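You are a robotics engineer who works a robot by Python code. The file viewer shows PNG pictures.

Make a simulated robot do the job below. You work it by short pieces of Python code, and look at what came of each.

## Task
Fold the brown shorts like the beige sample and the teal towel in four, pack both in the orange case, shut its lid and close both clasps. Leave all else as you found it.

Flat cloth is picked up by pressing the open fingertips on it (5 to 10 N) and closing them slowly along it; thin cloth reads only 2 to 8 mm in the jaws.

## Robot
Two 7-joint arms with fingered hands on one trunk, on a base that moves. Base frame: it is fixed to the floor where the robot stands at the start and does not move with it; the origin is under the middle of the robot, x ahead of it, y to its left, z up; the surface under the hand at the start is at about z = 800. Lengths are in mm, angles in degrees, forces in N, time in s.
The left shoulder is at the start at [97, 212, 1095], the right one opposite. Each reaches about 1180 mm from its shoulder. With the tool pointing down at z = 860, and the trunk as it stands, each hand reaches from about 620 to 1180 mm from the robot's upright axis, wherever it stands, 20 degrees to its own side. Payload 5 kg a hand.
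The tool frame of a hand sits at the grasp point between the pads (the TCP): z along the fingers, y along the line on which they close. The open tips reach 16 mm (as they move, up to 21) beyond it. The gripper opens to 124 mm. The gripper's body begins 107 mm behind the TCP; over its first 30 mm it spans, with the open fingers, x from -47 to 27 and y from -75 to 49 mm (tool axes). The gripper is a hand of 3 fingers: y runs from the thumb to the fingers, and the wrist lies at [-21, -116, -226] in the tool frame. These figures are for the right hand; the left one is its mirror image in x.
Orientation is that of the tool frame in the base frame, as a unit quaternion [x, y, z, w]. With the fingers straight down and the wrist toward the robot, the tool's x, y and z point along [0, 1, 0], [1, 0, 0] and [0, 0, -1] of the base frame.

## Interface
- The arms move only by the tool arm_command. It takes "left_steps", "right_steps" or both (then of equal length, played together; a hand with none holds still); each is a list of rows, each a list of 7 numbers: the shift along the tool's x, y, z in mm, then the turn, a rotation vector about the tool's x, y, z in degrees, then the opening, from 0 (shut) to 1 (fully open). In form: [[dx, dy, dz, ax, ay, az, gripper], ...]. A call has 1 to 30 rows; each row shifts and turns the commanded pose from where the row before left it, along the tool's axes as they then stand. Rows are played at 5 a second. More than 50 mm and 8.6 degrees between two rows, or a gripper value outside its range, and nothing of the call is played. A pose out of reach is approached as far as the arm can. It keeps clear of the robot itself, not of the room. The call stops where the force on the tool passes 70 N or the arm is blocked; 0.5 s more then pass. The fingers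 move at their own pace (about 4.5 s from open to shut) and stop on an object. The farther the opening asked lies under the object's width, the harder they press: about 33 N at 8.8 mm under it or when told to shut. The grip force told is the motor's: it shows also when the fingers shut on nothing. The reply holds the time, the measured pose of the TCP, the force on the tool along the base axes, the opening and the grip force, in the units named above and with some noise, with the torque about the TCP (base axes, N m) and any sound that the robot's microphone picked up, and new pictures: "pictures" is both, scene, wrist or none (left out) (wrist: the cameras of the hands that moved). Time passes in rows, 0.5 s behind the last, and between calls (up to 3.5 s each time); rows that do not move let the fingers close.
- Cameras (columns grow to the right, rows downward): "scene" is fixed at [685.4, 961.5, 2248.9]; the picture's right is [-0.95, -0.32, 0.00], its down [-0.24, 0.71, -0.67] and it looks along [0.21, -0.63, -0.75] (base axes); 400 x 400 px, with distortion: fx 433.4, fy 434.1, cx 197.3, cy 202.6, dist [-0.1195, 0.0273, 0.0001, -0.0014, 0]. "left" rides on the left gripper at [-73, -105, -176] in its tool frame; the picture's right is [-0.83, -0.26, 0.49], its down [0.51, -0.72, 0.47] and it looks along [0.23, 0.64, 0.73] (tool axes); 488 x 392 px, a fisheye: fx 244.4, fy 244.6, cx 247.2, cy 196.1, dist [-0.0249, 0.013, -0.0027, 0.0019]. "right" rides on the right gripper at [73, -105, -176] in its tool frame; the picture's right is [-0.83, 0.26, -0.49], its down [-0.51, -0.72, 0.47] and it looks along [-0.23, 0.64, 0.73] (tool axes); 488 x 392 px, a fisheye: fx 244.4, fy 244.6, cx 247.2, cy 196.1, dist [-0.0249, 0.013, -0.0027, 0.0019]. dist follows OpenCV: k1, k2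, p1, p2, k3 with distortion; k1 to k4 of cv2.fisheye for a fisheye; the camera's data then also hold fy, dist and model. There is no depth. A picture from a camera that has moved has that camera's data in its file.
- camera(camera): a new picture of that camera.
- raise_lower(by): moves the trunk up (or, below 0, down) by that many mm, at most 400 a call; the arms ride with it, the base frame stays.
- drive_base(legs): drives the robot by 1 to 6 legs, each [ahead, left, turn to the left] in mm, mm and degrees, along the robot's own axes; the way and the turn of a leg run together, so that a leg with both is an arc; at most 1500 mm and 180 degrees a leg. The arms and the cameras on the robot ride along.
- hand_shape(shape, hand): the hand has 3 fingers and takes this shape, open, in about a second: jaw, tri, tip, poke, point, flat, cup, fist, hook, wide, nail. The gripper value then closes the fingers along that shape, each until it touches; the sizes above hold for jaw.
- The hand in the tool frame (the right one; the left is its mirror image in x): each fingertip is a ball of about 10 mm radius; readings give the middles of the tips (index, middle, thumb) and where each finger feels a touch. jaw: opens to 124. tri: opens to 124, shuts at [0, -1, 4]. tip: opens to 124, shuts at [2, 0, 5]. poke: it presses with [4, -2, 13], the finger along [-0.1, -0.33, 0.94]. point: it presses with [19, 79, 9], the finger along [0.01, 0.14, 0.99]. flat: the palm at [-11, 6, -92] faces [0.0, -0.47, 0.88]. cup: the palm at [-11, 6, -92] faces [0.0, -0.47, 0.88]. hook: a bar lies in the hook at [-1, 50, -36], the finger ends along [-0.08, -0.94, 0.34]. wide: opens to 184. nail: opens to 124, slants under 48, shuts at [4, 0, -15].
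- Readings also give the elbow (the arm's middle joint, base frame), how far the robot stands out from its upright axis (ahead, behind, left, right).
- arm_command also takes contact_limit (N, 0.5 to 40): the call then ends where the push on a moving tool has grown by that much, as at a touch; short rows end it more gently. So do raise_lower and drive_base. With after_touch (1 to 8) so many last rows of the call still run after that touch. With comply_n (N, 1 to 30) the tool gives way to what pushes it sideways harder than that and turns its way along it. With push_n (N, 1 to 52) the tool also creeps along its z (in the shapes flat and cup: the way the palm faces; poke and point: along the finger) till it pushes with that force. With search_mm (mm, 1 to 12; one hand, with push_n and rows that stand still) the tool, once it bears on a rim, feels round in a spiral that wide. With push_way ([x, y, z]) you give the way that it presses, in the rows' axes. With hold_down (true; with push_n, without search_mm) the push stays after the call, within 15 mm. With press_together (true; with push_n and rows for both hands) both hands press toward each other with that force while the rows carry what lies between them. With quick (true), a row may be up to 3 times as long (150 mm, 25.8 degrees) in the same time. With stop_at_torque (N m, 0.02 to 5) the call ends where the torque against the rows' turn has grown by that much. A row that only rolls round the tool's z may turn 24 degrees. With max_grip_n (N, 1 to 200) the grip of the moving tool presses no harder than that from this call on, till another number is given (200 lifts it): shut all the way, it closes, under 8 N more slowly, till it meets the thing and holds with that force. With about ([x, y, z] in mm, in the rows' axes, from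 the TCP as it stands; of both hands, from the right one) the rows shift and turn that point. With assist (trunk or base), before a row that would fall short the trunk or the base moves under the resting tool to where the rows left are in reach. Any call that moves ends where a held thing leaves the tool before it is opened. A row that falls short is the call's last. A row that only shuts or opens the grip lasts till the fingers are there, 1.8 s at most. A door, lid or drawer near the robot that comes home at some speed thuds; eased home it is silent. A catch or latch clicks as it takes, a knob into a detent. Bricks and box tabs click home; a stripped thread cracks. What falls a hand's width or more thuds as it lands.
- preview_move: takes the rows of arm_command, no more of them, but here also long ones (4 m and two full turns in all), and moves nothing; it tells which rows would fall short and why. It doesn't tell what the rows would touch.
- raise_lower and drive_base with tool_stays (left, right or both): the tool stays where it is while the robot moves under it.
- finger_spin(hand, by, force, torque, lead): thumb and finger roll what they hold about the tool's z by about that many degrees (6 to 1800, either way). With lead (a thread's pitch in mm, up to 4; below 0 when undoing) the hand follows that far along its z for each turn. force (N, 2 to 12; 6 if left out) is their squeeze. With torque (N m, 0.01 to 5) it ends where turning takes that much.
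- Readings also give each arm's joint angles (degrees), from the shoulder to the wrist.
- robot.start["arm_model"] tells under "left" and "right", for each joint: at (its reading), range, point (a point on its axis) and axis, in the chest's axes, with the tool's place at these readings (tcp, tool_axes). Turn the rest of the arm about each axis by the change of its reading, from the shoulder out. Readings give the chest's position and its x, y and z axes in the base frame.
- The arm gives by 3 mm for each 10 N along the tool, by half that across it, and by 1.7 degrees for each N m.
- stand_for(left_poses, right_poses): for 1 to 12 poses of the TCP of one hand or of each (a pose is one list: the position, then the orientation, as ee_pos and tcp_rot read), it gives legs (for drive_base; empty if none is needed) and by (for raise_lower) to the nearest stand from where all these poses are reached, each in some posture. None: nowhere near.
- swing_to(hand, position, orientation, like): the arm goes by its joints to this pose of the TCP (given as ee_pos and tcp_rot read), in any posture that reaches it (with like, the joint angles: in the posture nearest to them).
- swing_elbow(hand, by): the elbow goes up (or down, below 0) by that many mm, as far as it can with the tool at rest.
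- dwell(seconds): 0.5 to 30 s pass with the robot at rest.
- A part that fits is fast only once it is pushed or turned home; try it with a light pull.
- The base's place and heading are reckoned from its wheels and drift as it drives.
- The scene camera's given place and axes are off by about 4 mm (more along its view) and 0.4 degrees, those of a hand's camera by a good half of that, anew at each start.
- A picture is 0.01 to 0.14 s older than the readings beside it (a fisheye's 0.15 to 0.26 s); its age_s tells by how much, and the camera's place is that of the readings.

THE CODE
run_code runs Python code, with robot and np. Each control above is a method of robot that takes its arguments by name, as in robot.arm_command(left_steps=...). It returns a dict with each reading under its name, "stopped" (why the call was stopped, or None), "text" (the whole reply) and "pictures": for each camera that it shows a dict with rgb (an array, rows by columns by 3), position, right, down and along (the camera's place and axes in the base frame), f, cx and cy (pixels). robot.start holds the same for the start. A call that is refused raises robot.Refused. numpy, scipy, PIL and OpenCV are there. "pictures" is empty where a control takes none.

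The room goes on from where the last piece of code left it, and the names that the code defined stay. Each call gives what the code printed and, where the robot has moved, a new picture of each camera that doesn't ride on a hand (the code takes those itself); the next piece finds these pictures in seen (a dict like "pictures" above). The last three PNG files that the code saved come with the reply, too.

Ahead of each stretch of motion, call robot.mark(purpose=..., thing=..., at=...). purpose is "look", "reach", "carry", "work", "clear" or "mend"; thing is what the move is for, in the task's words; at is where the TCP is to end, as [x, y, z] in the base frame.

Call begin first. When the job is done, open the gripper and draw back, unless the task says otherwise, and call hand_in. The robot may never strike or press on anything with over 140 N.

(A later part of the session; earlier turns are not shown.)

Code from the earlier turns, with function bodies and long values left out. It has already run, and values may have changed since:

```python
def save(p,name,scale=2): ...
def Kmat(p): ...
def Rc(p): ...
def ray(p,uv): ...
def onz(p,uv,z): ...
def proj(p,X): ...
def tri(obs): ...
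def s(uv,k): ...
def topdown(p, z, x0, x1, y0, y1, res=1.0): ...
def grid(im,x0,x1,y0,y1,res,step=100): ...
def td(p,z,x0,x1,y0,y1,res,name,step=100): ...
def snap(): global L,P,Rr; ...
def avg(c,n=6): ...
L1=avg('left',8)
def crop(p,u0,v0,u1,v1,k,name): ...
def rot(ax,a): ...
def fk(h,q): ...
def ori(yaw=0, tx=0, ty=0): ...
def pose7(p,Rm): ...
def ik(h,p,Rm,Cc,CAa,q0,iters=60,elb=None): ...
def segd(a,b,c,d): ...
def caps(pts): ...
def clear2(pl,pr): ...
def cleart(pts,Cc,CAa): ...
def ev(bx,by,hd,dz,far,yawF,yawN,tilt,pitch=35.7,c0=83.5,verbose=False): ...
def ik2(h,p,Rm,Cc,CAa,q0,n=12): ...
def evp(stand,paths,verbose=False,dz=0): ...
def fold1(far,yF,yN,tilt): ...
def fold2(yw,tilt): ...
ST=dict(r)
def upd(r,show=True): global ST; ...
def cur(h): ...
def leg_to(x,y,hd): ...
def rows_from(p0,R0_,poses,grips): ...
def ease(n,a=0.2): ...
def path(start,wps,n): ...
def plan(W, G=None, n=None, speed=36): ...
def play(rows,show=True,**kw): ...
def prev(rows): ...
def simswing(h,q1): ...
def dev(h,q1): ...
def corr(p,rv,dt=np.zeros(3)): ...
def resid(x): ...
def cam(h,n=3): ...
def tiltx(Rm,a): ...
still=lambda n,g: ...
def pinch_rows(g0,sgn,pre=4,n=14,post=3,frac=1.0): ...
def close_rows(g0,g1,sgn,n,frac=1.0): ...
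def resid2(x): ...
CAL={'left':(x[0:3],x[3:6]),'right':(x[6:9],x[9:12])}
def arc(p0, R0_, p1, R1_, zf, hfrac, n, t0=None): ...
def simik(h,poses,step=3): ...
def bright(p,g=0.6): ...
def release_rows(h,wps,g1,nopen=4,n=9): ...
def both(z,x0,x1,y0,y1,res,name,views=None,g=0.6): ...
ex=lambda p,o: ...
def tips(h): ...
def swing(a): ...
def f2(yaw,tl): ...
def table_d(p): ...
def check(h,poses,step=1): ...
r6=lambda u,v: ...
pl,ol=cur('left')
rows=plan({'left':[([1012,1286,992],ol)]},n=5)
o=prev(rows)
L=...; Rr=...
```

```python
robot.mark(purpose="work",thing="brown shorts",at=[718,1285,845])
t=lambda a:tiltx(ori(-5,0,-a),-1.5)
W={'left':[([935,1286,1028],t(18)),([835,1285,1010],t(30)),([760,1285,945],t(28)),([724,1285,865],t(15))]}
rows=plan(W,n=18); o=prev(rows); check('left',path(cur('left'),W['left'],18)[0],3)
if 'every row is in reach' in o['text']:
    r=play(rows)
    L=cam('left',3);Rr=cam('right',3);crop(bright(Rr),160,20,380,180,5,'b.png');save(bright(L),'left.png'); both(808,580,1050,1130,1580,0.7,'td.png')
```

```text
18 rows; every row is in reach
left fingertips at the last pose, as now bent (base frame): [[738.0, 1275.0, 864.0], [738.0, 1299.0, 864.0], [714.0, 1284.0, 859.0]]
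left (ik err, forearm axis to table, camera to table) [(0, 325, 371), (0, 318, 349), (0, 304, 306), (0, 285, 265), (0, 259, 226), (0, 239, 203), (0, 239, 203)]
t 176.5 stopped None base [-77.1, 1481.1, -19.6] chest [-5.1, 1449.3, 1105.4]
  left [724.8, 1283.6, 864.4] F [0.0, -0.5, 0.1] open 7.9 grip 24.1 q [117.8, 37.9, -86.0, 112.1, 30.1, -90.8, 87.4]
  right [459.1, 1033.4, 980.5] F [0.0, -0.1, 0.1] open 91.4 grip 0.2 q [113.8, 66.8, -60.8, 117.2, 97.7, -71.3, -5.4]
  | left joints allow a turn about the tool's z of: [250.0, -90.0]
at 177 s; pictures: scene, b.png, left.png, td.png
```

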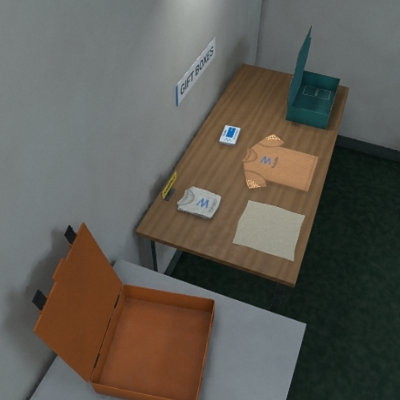

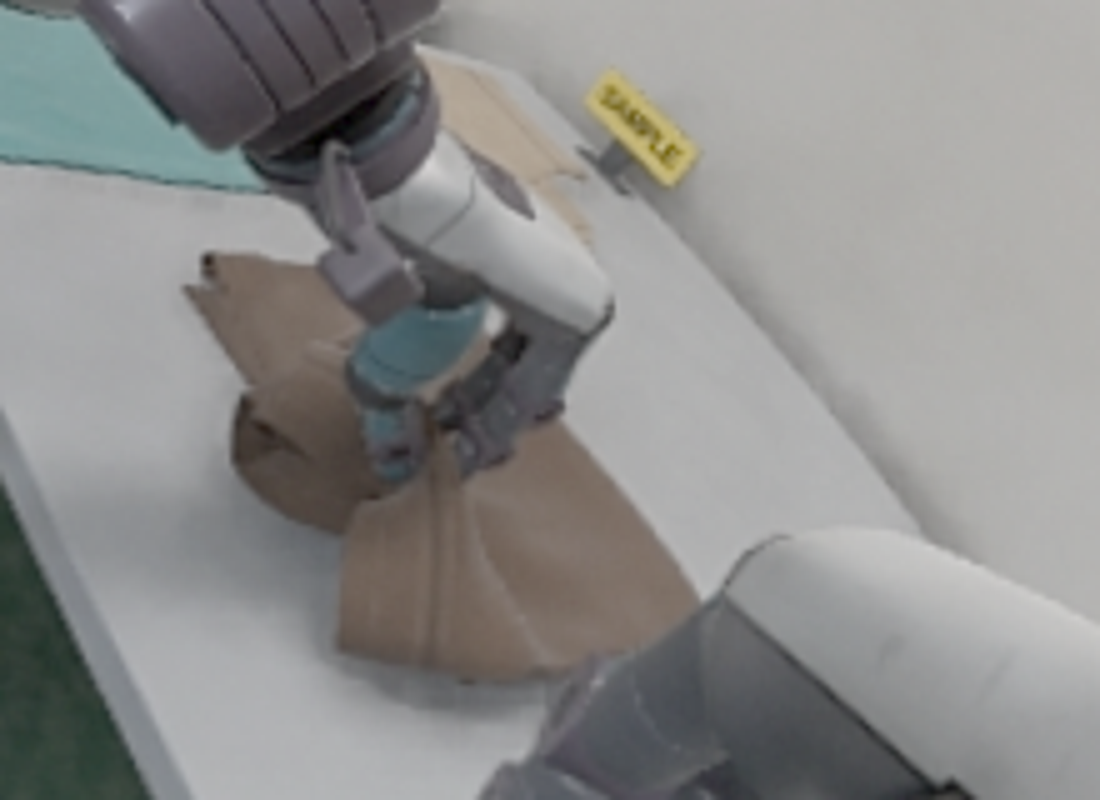

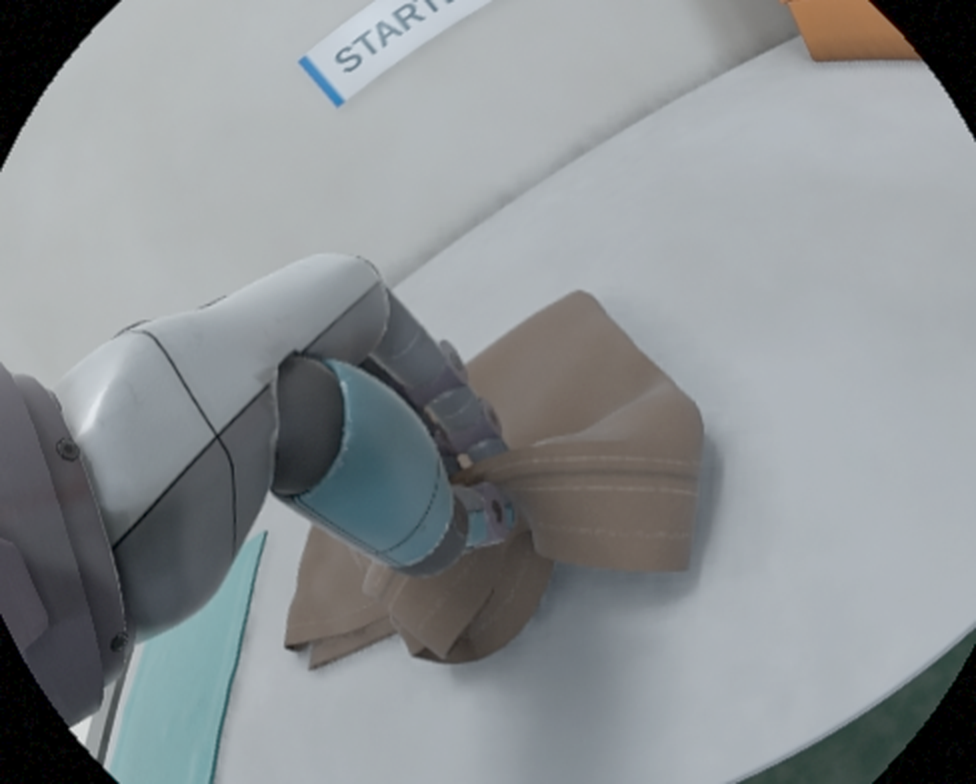

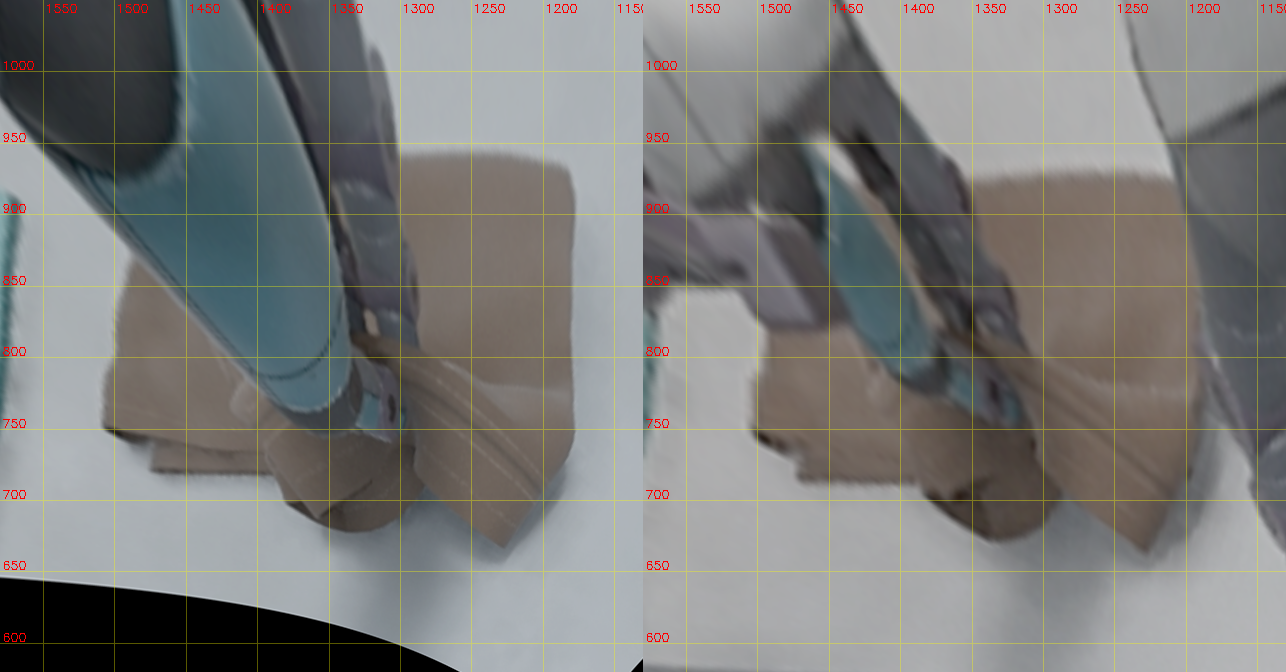

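```python
r=play(plan({'left':[([708,1284,836],t(6))]},n=5),show=False)
robot.mark(purpose="clear",thing="brown shorts",at=[680,1330,930])
pl,ol=cur('left')
ps=[(pl+[-3*i,0,-1*i],ol) for i in range(1,8)]; gs=[0.08+0.05*i for i in range(1,8)]
r=play({'left_steps':rows_from(pl,ol,ps,gs)},max_grip_n=200,show=False)
Rr=cam('right',2);crop(bright(Rr),160,20,380,180,5,'a.png')
pl,ol=cur('left')
r=play(plan({'left':[(pl+[-3,0,35],ol),([690,1370,915],ori(-30))]},n=8))
L=cam('left',4);Rr=cam('right',4);crop(bright(Rr),160,20,380,180,5,'b.png'); both(808,580,1050,1130,1580,0.7,'td.png')
```

```text
t 182.9 stopped None base [-77.1, 1481.0, -19.6] chest [-4.7, 1449.0, 1104.1]
  left [690.1, 1370.2, 915.2] F [0.9, -0.5, -0.1] open 52.2 grip 0.0 q [121.0, 52.6, -77.8, 114.8, 61.8, -75.8, 52.8]
  right [459.1, 1033.2, 980.4] F [-0.1, 0.4, 0.1] open 91.4 grip 0.1 q [113.9, 66.8, -60.8, 117.2, 97.7, -71.4, -5.4]
  | left joints allow a turn about the tool's z of: [210.0, -140.0]
at 183 s; pictures: scene, a.png, b.png, td.png
```

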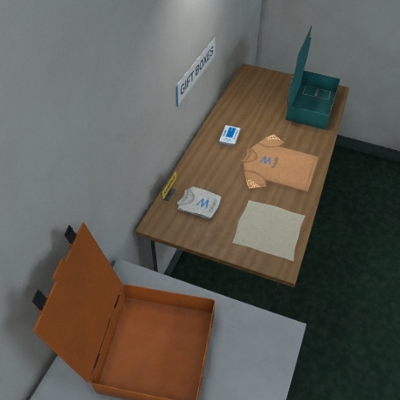

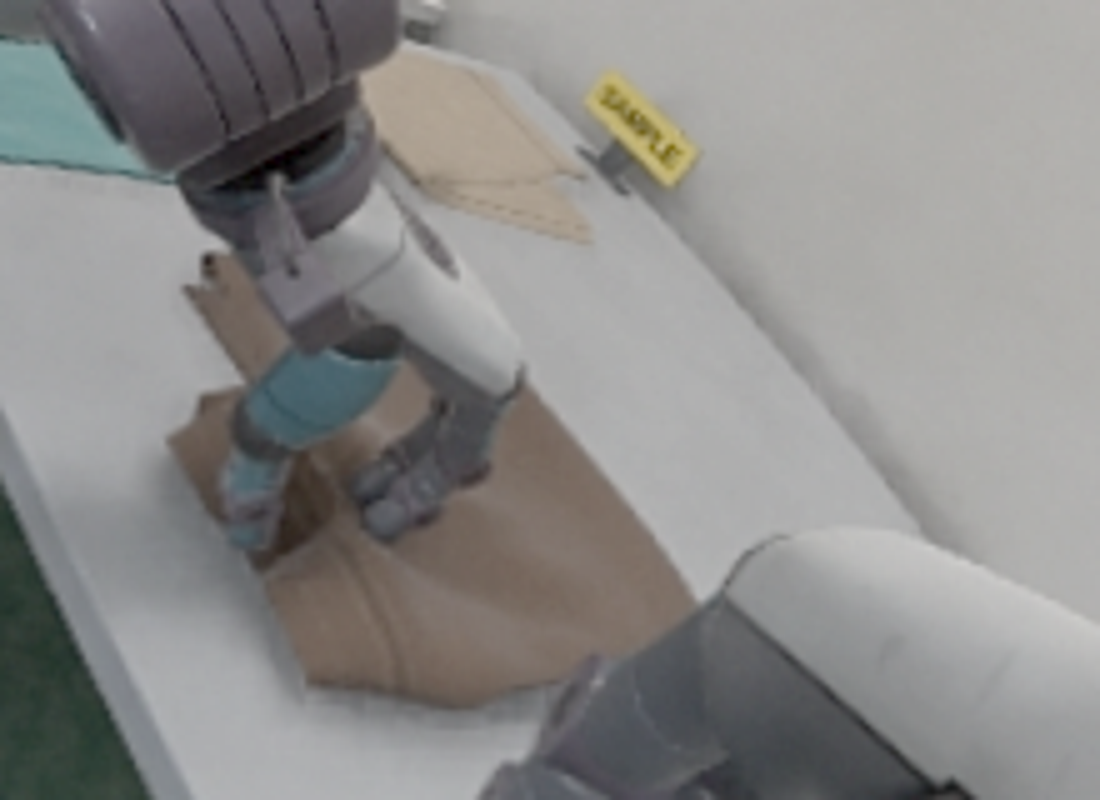

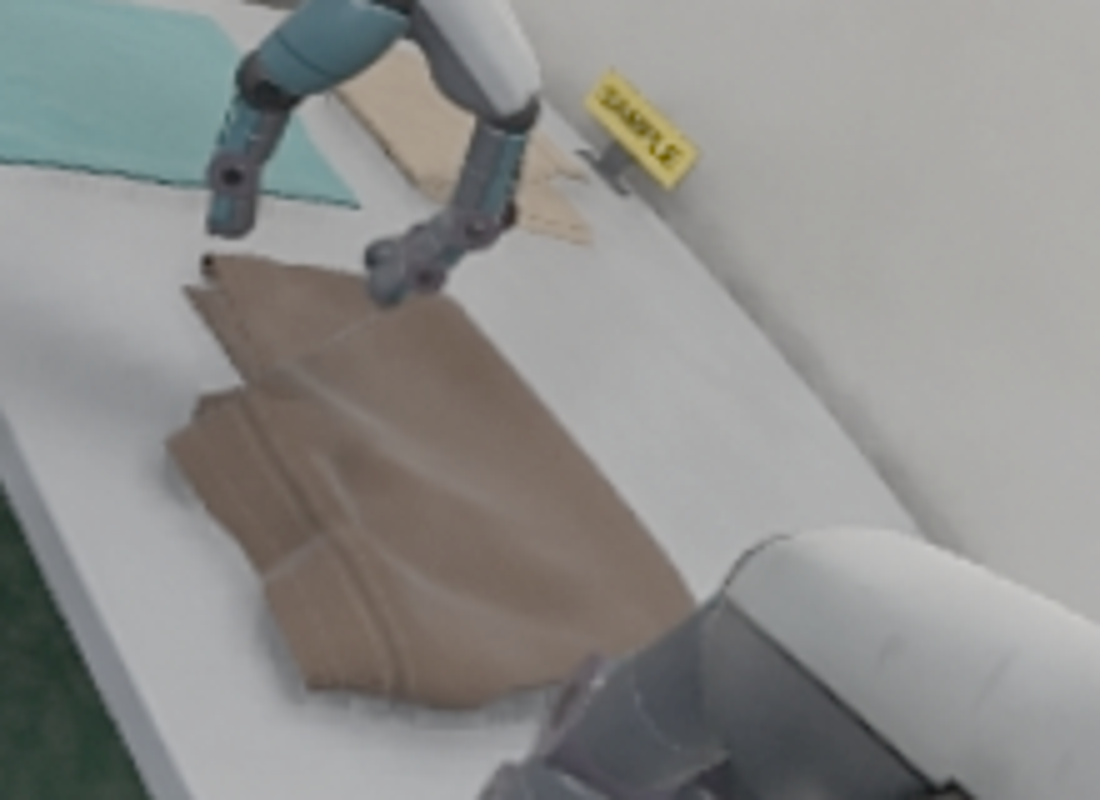

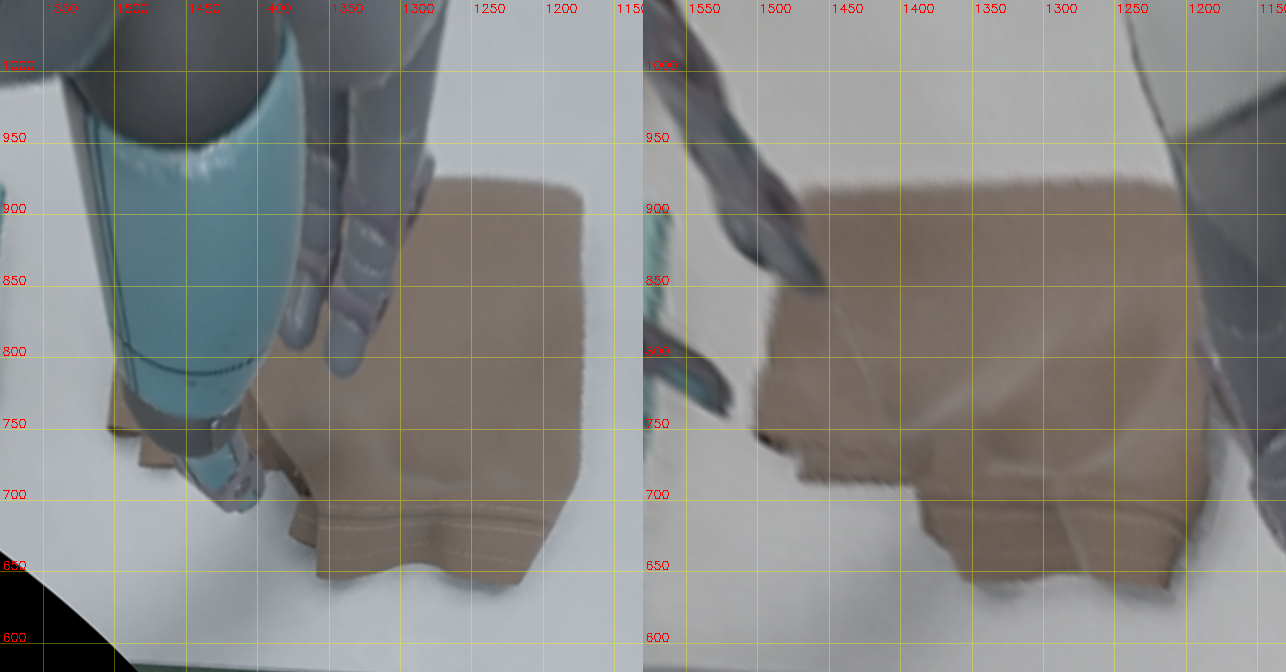

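```python
robot.mark(purpose="reach",thing="teal towel",at=[790,1865,915])
r=upd(robot.drive_base(legs=[leg_to(10,1810,-6)])); print(ST['left_elbow'],ST['right_elbow'])
L=cam('left',4);Rr=cam('right',4); save(L,'left.png'); save(Rr,'right.png'); both(803,560,1350,1150,2000,1.2,'td.png',g=0.9)
```

```text
t 186.5 stopped None base [1.4, 1806.9, -5.3] chest [84.8, 1795.0, 1104.2]
  left [777.5, 1892.2, 915.4] F [0.6, -0.6, -0.2] open 52.2 grip 0.1 q [121.0, 52.6, -77.8, 114.8, 61.8, -75.9, 52.9]
  right [637.9, 1507.7, 980.4] F [-0.1, 0.3, -0.6] open 91.4 grip 0.1 q [113.9, 66.8, -60.8, 117.2, 97.7, -71.4, -5.4]
[471.1, 2332.1, 1073.1] [255.8, 1137.1, 1065.1]
at 186 s; pictures: scene, left.png, right.png, td.png
```

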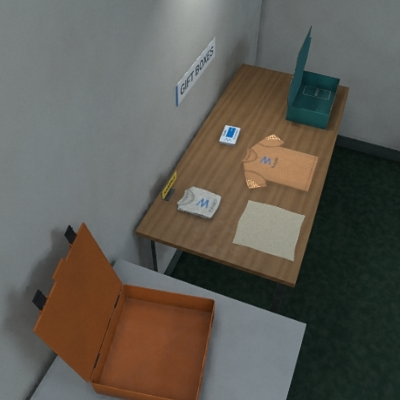

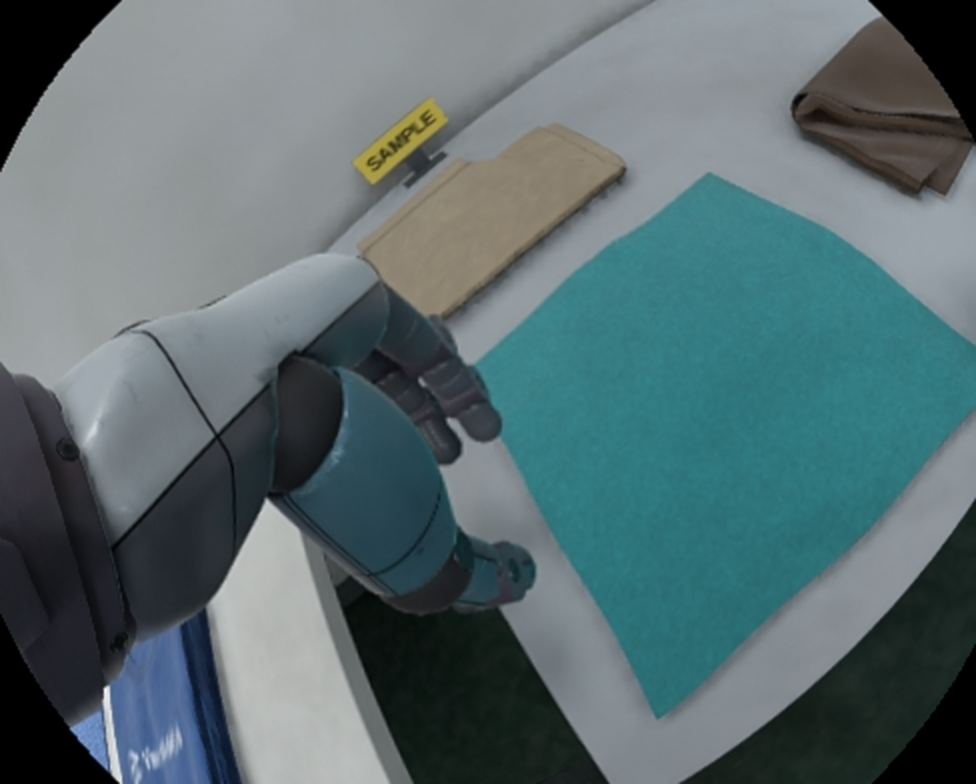

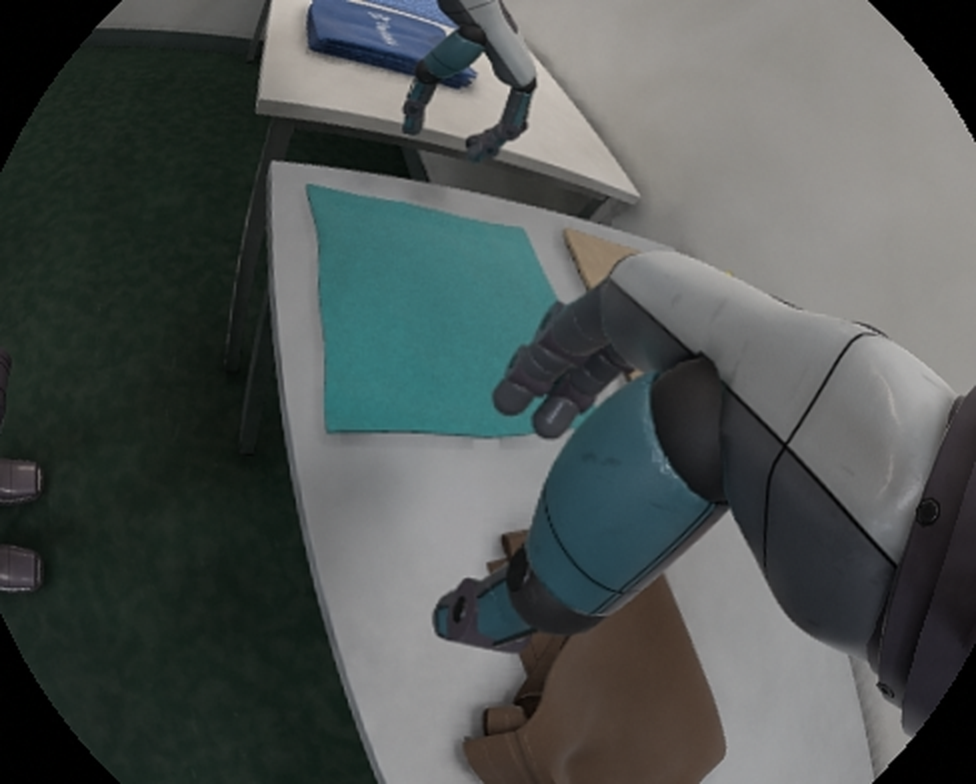

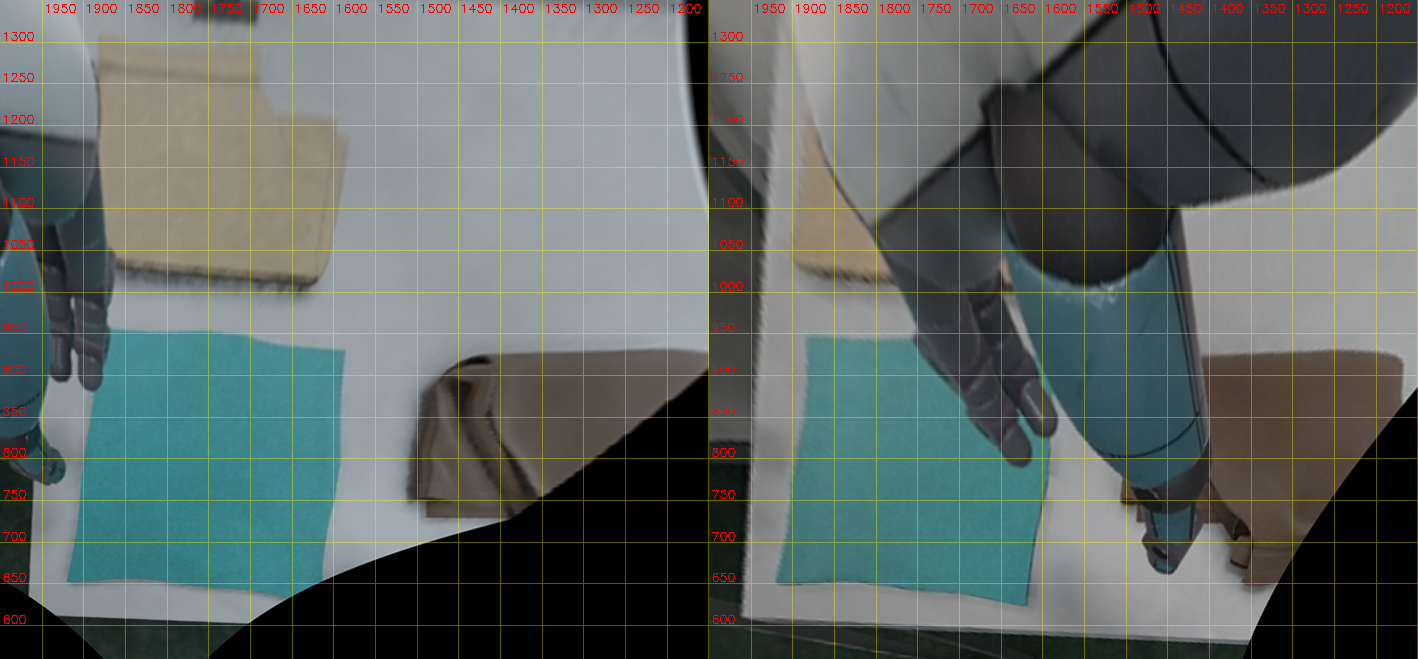

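```python
print('L FR',onz(L,s((710,172),2),803),'NL',onz(L,s((659,719),2),803))
print('R NL',onz(Rr,s((306,183),2),803),'NR',onz(Rr,s((327,432),2),803),'FL',onz(Rr,s((523,227),2),803))
print('white corner',tri([(Rr,s((257,98),2)),(corr(L1,*CAL['left']),s((426,688),2))]))
crop(bright(Rr,0.8),200,250,390,392,5,'a.png');crop(bright(L,0.8),380,0,488,110,8,'b.png')
both(803,600,1000,1550,1960,0.6,'td.png',g=0.9)
```

```text
L FR [[ 927.5 1586.4  803. ]] NL [[ 651.6 1919.2  803. ]]
R NL [[ 649.9 1920.6  803. ]] NR [[ 624.3 1619.5  803. ]] FL [[ 947.6 1884.6  803. ]]
white corner (array([ 596.6, 2092.4,  814.2]), [1.9, 1.3])
at 186 s; pictures: a.png, b.png, td.png
```

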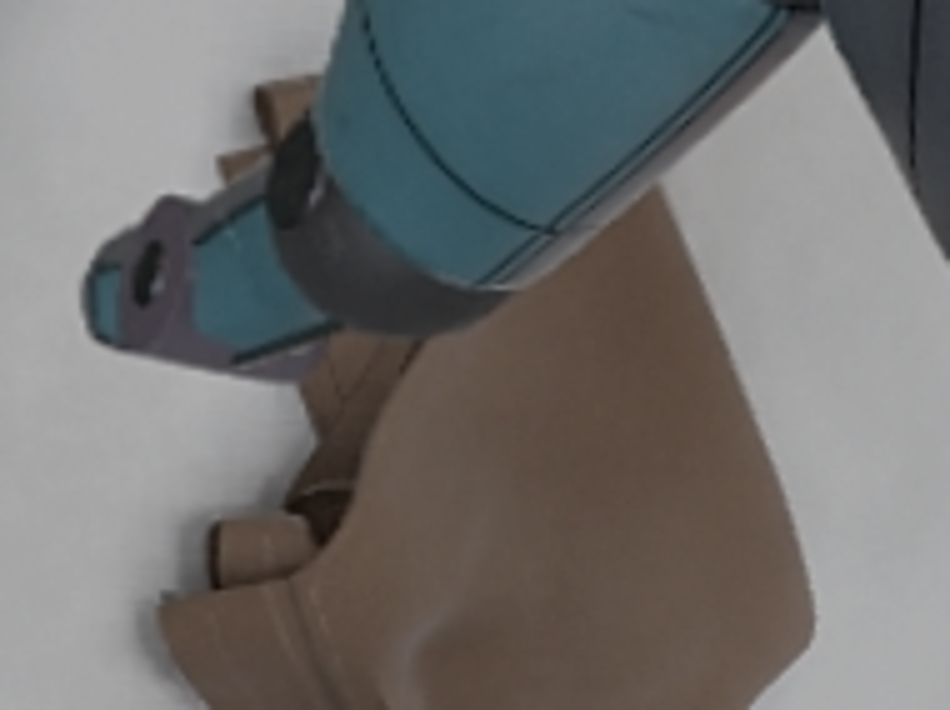

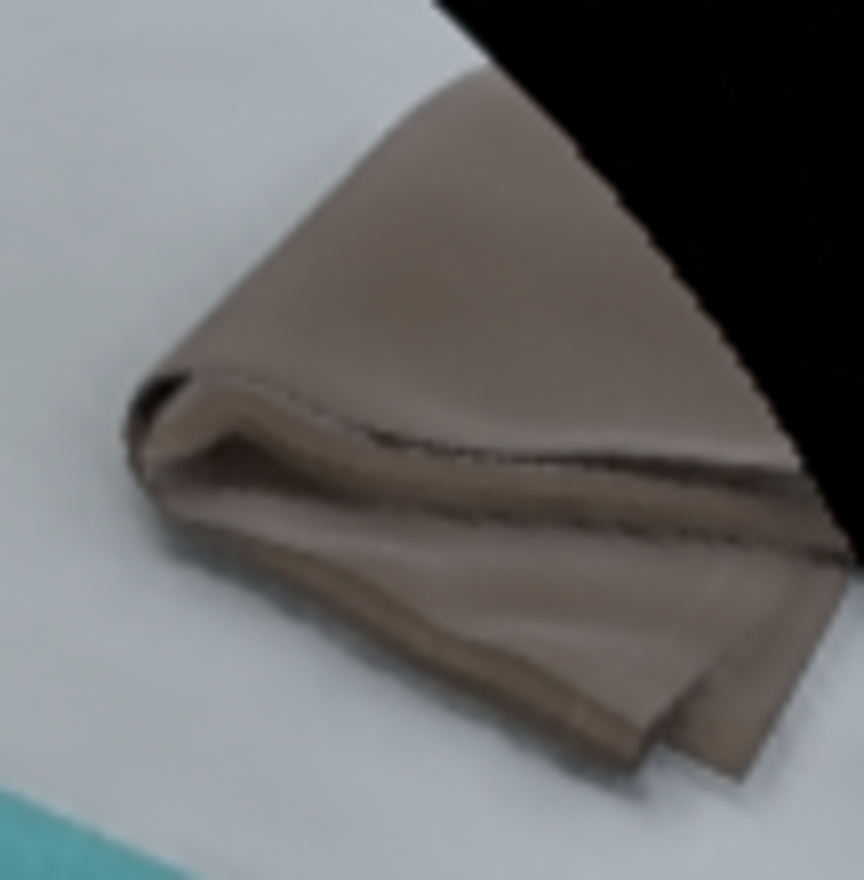

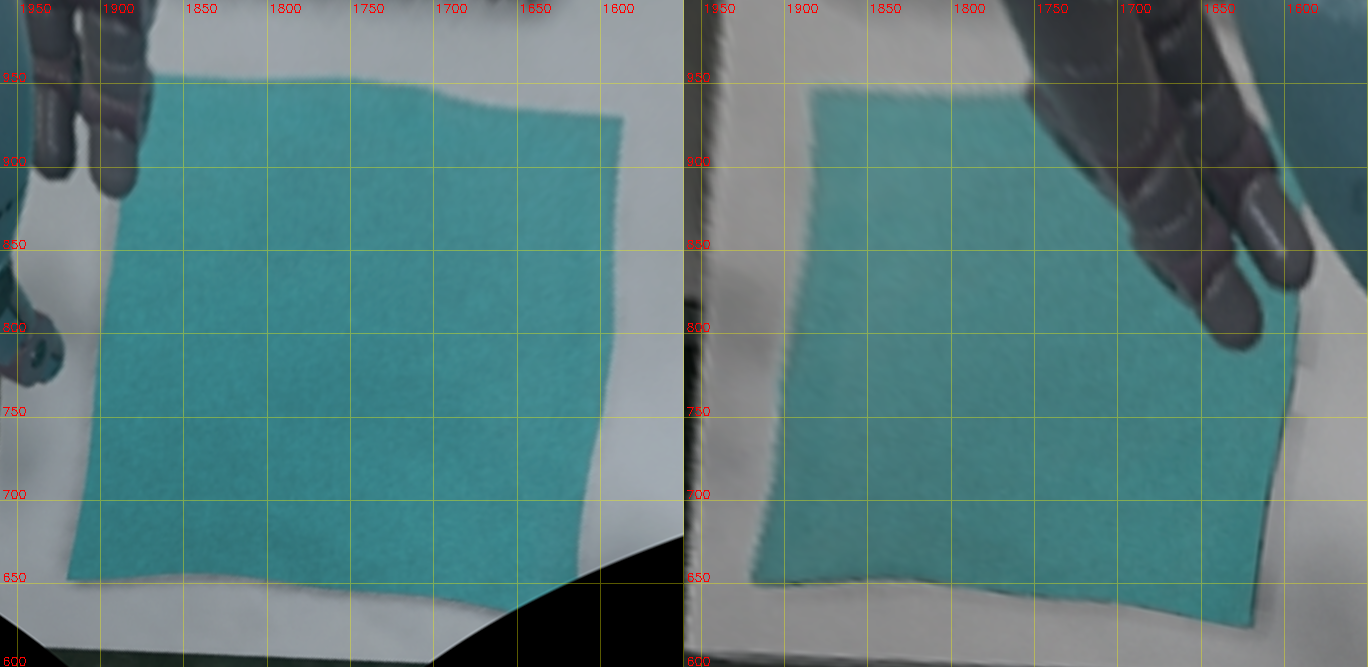

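```python
robot.mark(purpose="reach",thing="teal towel",at=[779,1622,817])
oL=tiltx(ori(-7),-1.5); oR=tiltx(ori(-2),-1.2)
W={'left':[([797,1874,868],oL),([799,1871,838],oL)],'right':[([755,1600,890],tiltx(ori(8),-1.2)),([779,1622,838],oR)]}
rows=plan(W,{'left':0.43,'right':0.43},n=13); o=prev(rows); check('left',path(cur('left'),W['left'],13)[0],4);check('right',path(cur('right'),W['right'],13)[0],4)
if 'every row is in reach' in o['text']:
    r=play(rows,max_grip_n=200); print(tips('left'),tips('right'))
    L=cam('left',4);Rr=cam('right',4); save(L,'left.png'); save(Rr,'right.png'); both(803,600,1000,1550,1960,0.6,'td.png',g=0.9)
```

```text
13 rows; every row is in reach
left fingertips at the last pose, as now bent (base frame): [[834.0, 1857.0, 834.0], [837.0, 1882.0, 834.0], [762.0, 1875.0, 833.0]]
right fingertips at the last pose, as now bent (base frame): [[833.0, 1630.0, 834.0], [832.0, 1605.0, 834.0], [724.0, 1625.0, 833.0]]
left (ik err, forearm axis to table, camera to table) [(0, 289, 271), (0, 268, 242), (0, 250, 214), (0, 248, 211)]
right (ik err, forearm axis to table, camera to table) [(0, 345, 342), (0, 297, 290), (0, 237, 220), (0, 231, 212)]
t 189.6 stopped None base [1.5, 1807.2, -5.3] chest [84.9, 1795.8, 1104.2]
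  left [799.4, 1871.4, 837.7] F [0.4, -0.3, 0.3] open 52.2 grip 0.1 q [115.5, 48.6, -81.2, 113.0, 49.5, -75.5, 65.2]
  right [778.4, 1623.5, 837.7] F [0.1, -0.1, -0.3] open 54.4 grip 0.0 q [109.8, 43.8, -73.8, 111.5, 47.5, -80.4, 62.2]
  | left joints allow a turn about the tool's z of: [220.0, -110.0]
  | right joints allow a turn about the tool's z of: [110.0, -220.0]
[[ 833.3 1857.6  833.7]
 [ 837.5 1882.6  833.6]
 [ 763.  1875.9  832.5]] [[ 814.7 1631.5  834. ]
 [ 813.6 1607.1  833.6]
 [ 740.1 1625.2  833.6]]
at 190 s; pictures: scene, left.png, right.png, td.png
```

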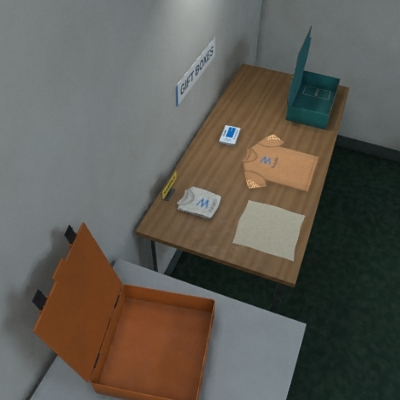

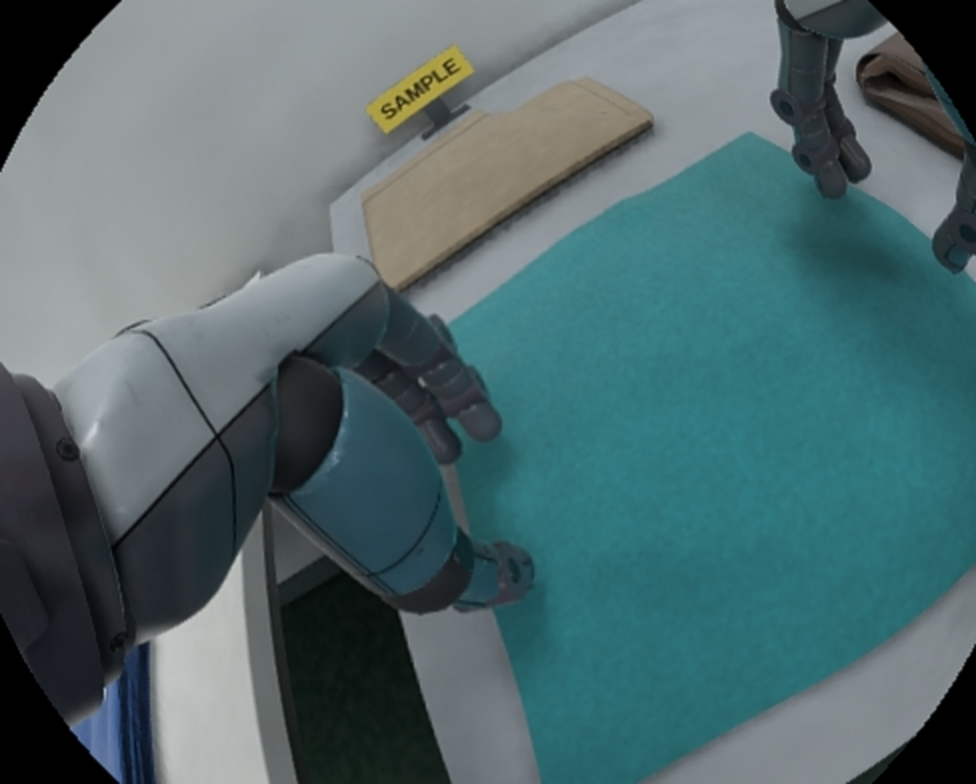

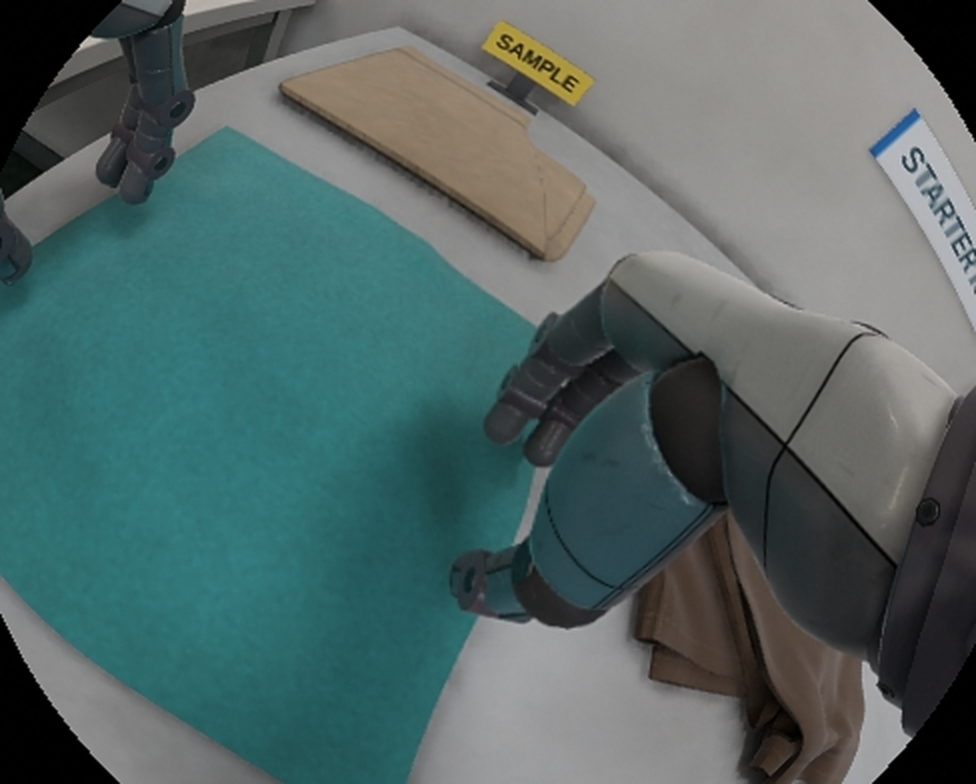

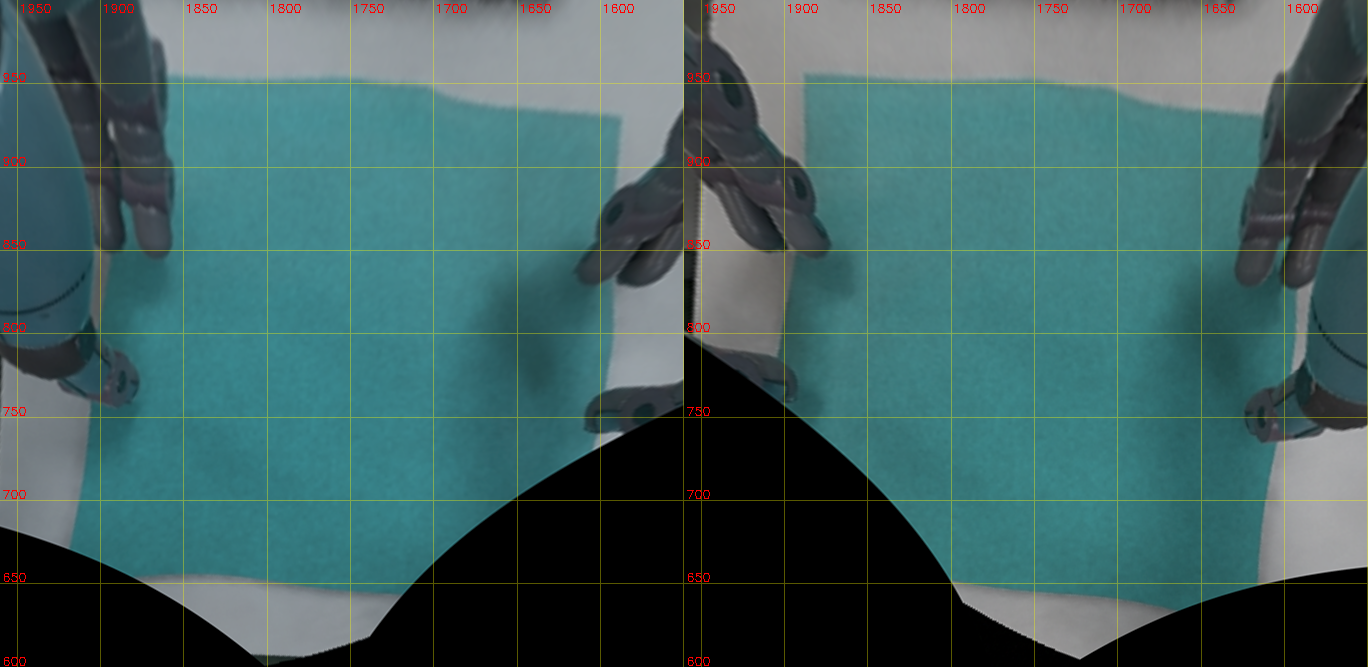

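```python
r=play(plan({'left':[([803,1870,821],oL)],'right':[([781,1624,821],oR)]},n=4),show=False)
robot.mark(purpose="work",thing="teal towel",at=[781,1624,815])
rows=still(7,0.43)+close_rows(0.43,0.14,0,9)
r=play({'left_steps':rows,'right_steps':rows},push_n=8); print(ST['left_fingertips'],ST['right_fingertips'])
L=cam('left',2);Rr=cam('right',2); save(L,'left.png'); save(Rr,'right.png')
```

```text
t 197.0 stopped None base [1.5, 1807.2, -5.3] chest [83.9, 1795.8, 1104.0]
  left [802.9, 1869.5, 814.1] F [0.8, -1.6, 6.0] open 16.6 grip 9.1 q [113.4, 47.9, -81.5, 111.9, 47.0, -74.8, 65.8]
  right [781.8, 1624.4, 814.4] F [0.1, 1.7, 7.0] open 17.6 grip 9.5 q [107.7, 43.5, -74.1, 110.7, 45.3, -78.8, 62.3]
  | left_mean force: [0.84, -0.64, 6.92]
  | right_mean force: [0.44, 0.72, 6.97]
  | left joints allow a turn about the tool's z of: [220.0, -110.0]
  | right joints allow a turn about the tool's z of: [110.0, -220.0]
[[-7.6, 12.9, 3.1], [16.3, 16.7, 3.1], [-2.0, -7.2, -1.0]] [[7.0, 14.3, 3.5], [-14.8, 15.6, 3.2], [1.3, -9.7, 0.9]]
at 197 s; pictures: scene, left.png, right.png
```

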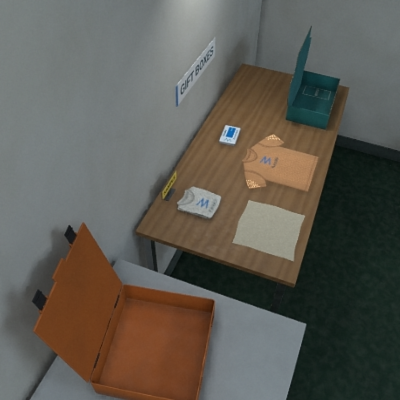

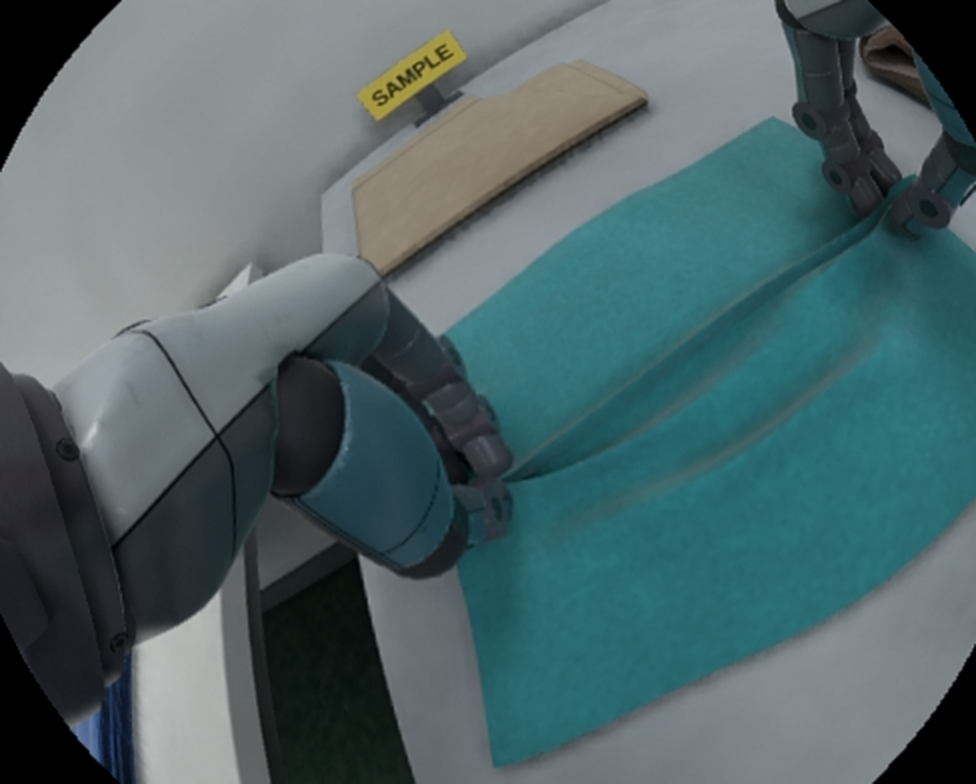

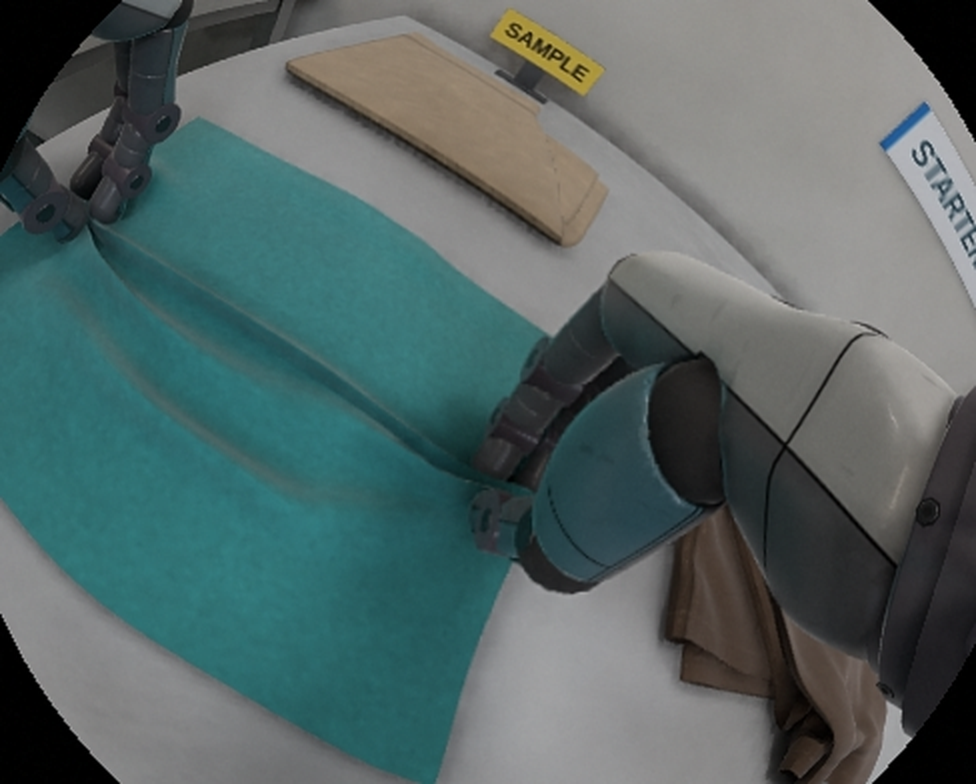

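```python
rows=close_rows(0.14,0.0,0,4)+still(3,0)
r=play({'left_steps':rows,'right_steps':rows},push_n=7,max_grip_n=18); print(ST['left_fingertips'],ST['right_fingertips'])
pl,ol=cur('left');pr,orr=cur('right')
r=play(plan({'left':[(pl+[0,1,70],ol)],'right':[(pr+[0,-1,70],orr)]},n=8)); print(ST['left_fingertips'],ST['right_fingertips'])
L=cam('left',2);Rr=cam('right',2); save(L,'left.png'); save(Rr,'right.png')
```

```text
t 198.7 stopped None base [1.5, 1807.2, -5.3] chest [83.6, 1795.6, 1104.1]
  left [803.0, 1869.2, 815.2] F [0.9, -1.1, 8.1] open 9.4 grip 18.3 q [113.4, 47.8, -81.5, 111.9, 47.0, -74.8, 65.9]
  right [781.5, 1623.7, 816.0] F [0.5, 0.5, 6.1] open 11.2 grip 18.3 q [107.7, 43.5, -74.0, 110.7, 45.3, -78.9, 62.3]
  | left_mean force: [0.9, -0.89, 7.18]
  | right_mean force: [0.2, 0.79, 7.37]
  | left joints allow a turn about the tool's z of: [220.0, -110.0]
  | right joints allow a turn about the tool's z of: [110.0, -220.0]
[[-7.5, 11.6, 4.0], [14.9, 12.9, 3.9], [-1.2, -6.4, 0.3]] [[9.4, 13.9, 4.1], [-15.7, 14.4, 4.0], [1.9, -10.3, 1.7]]
t 200.8 stopped None base [1.5, 1807.2, -5.3] chest [84.7, 1795.8, 1104.3]
  left [803.8, 1871.1, 880.0] F [0.6, -1.8, -0.3] open 9.0 grip 17.7 q [117.8, 47.8, -78.7, 112.2, 52.7, -79.0, 63.5]
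  right [781.9, 1622.9, 881.4] F [-0.1, 1.9, -0.3] open 10.8 grip 18.4 q [112.3, 43.2, -71.5, 111.1, 50.6, -83.3, 60.5]
  | left joints allow a turn about the tool's z of: [220.0, -120.0]
  | right joints allow a turn about the tool's z of: [120.0, -220.0]
[[-8.0, 11.1, 4.1], [14.5, 11.9, 3.2], [-1.2, -6.4, 0.3]] [[9.4, 13.9, 4.1], [-15.5, 13.8, 4.1], [1.9, -10.3, 1.7]]
at 201 s; pictures: scene, left.png, right.png
```

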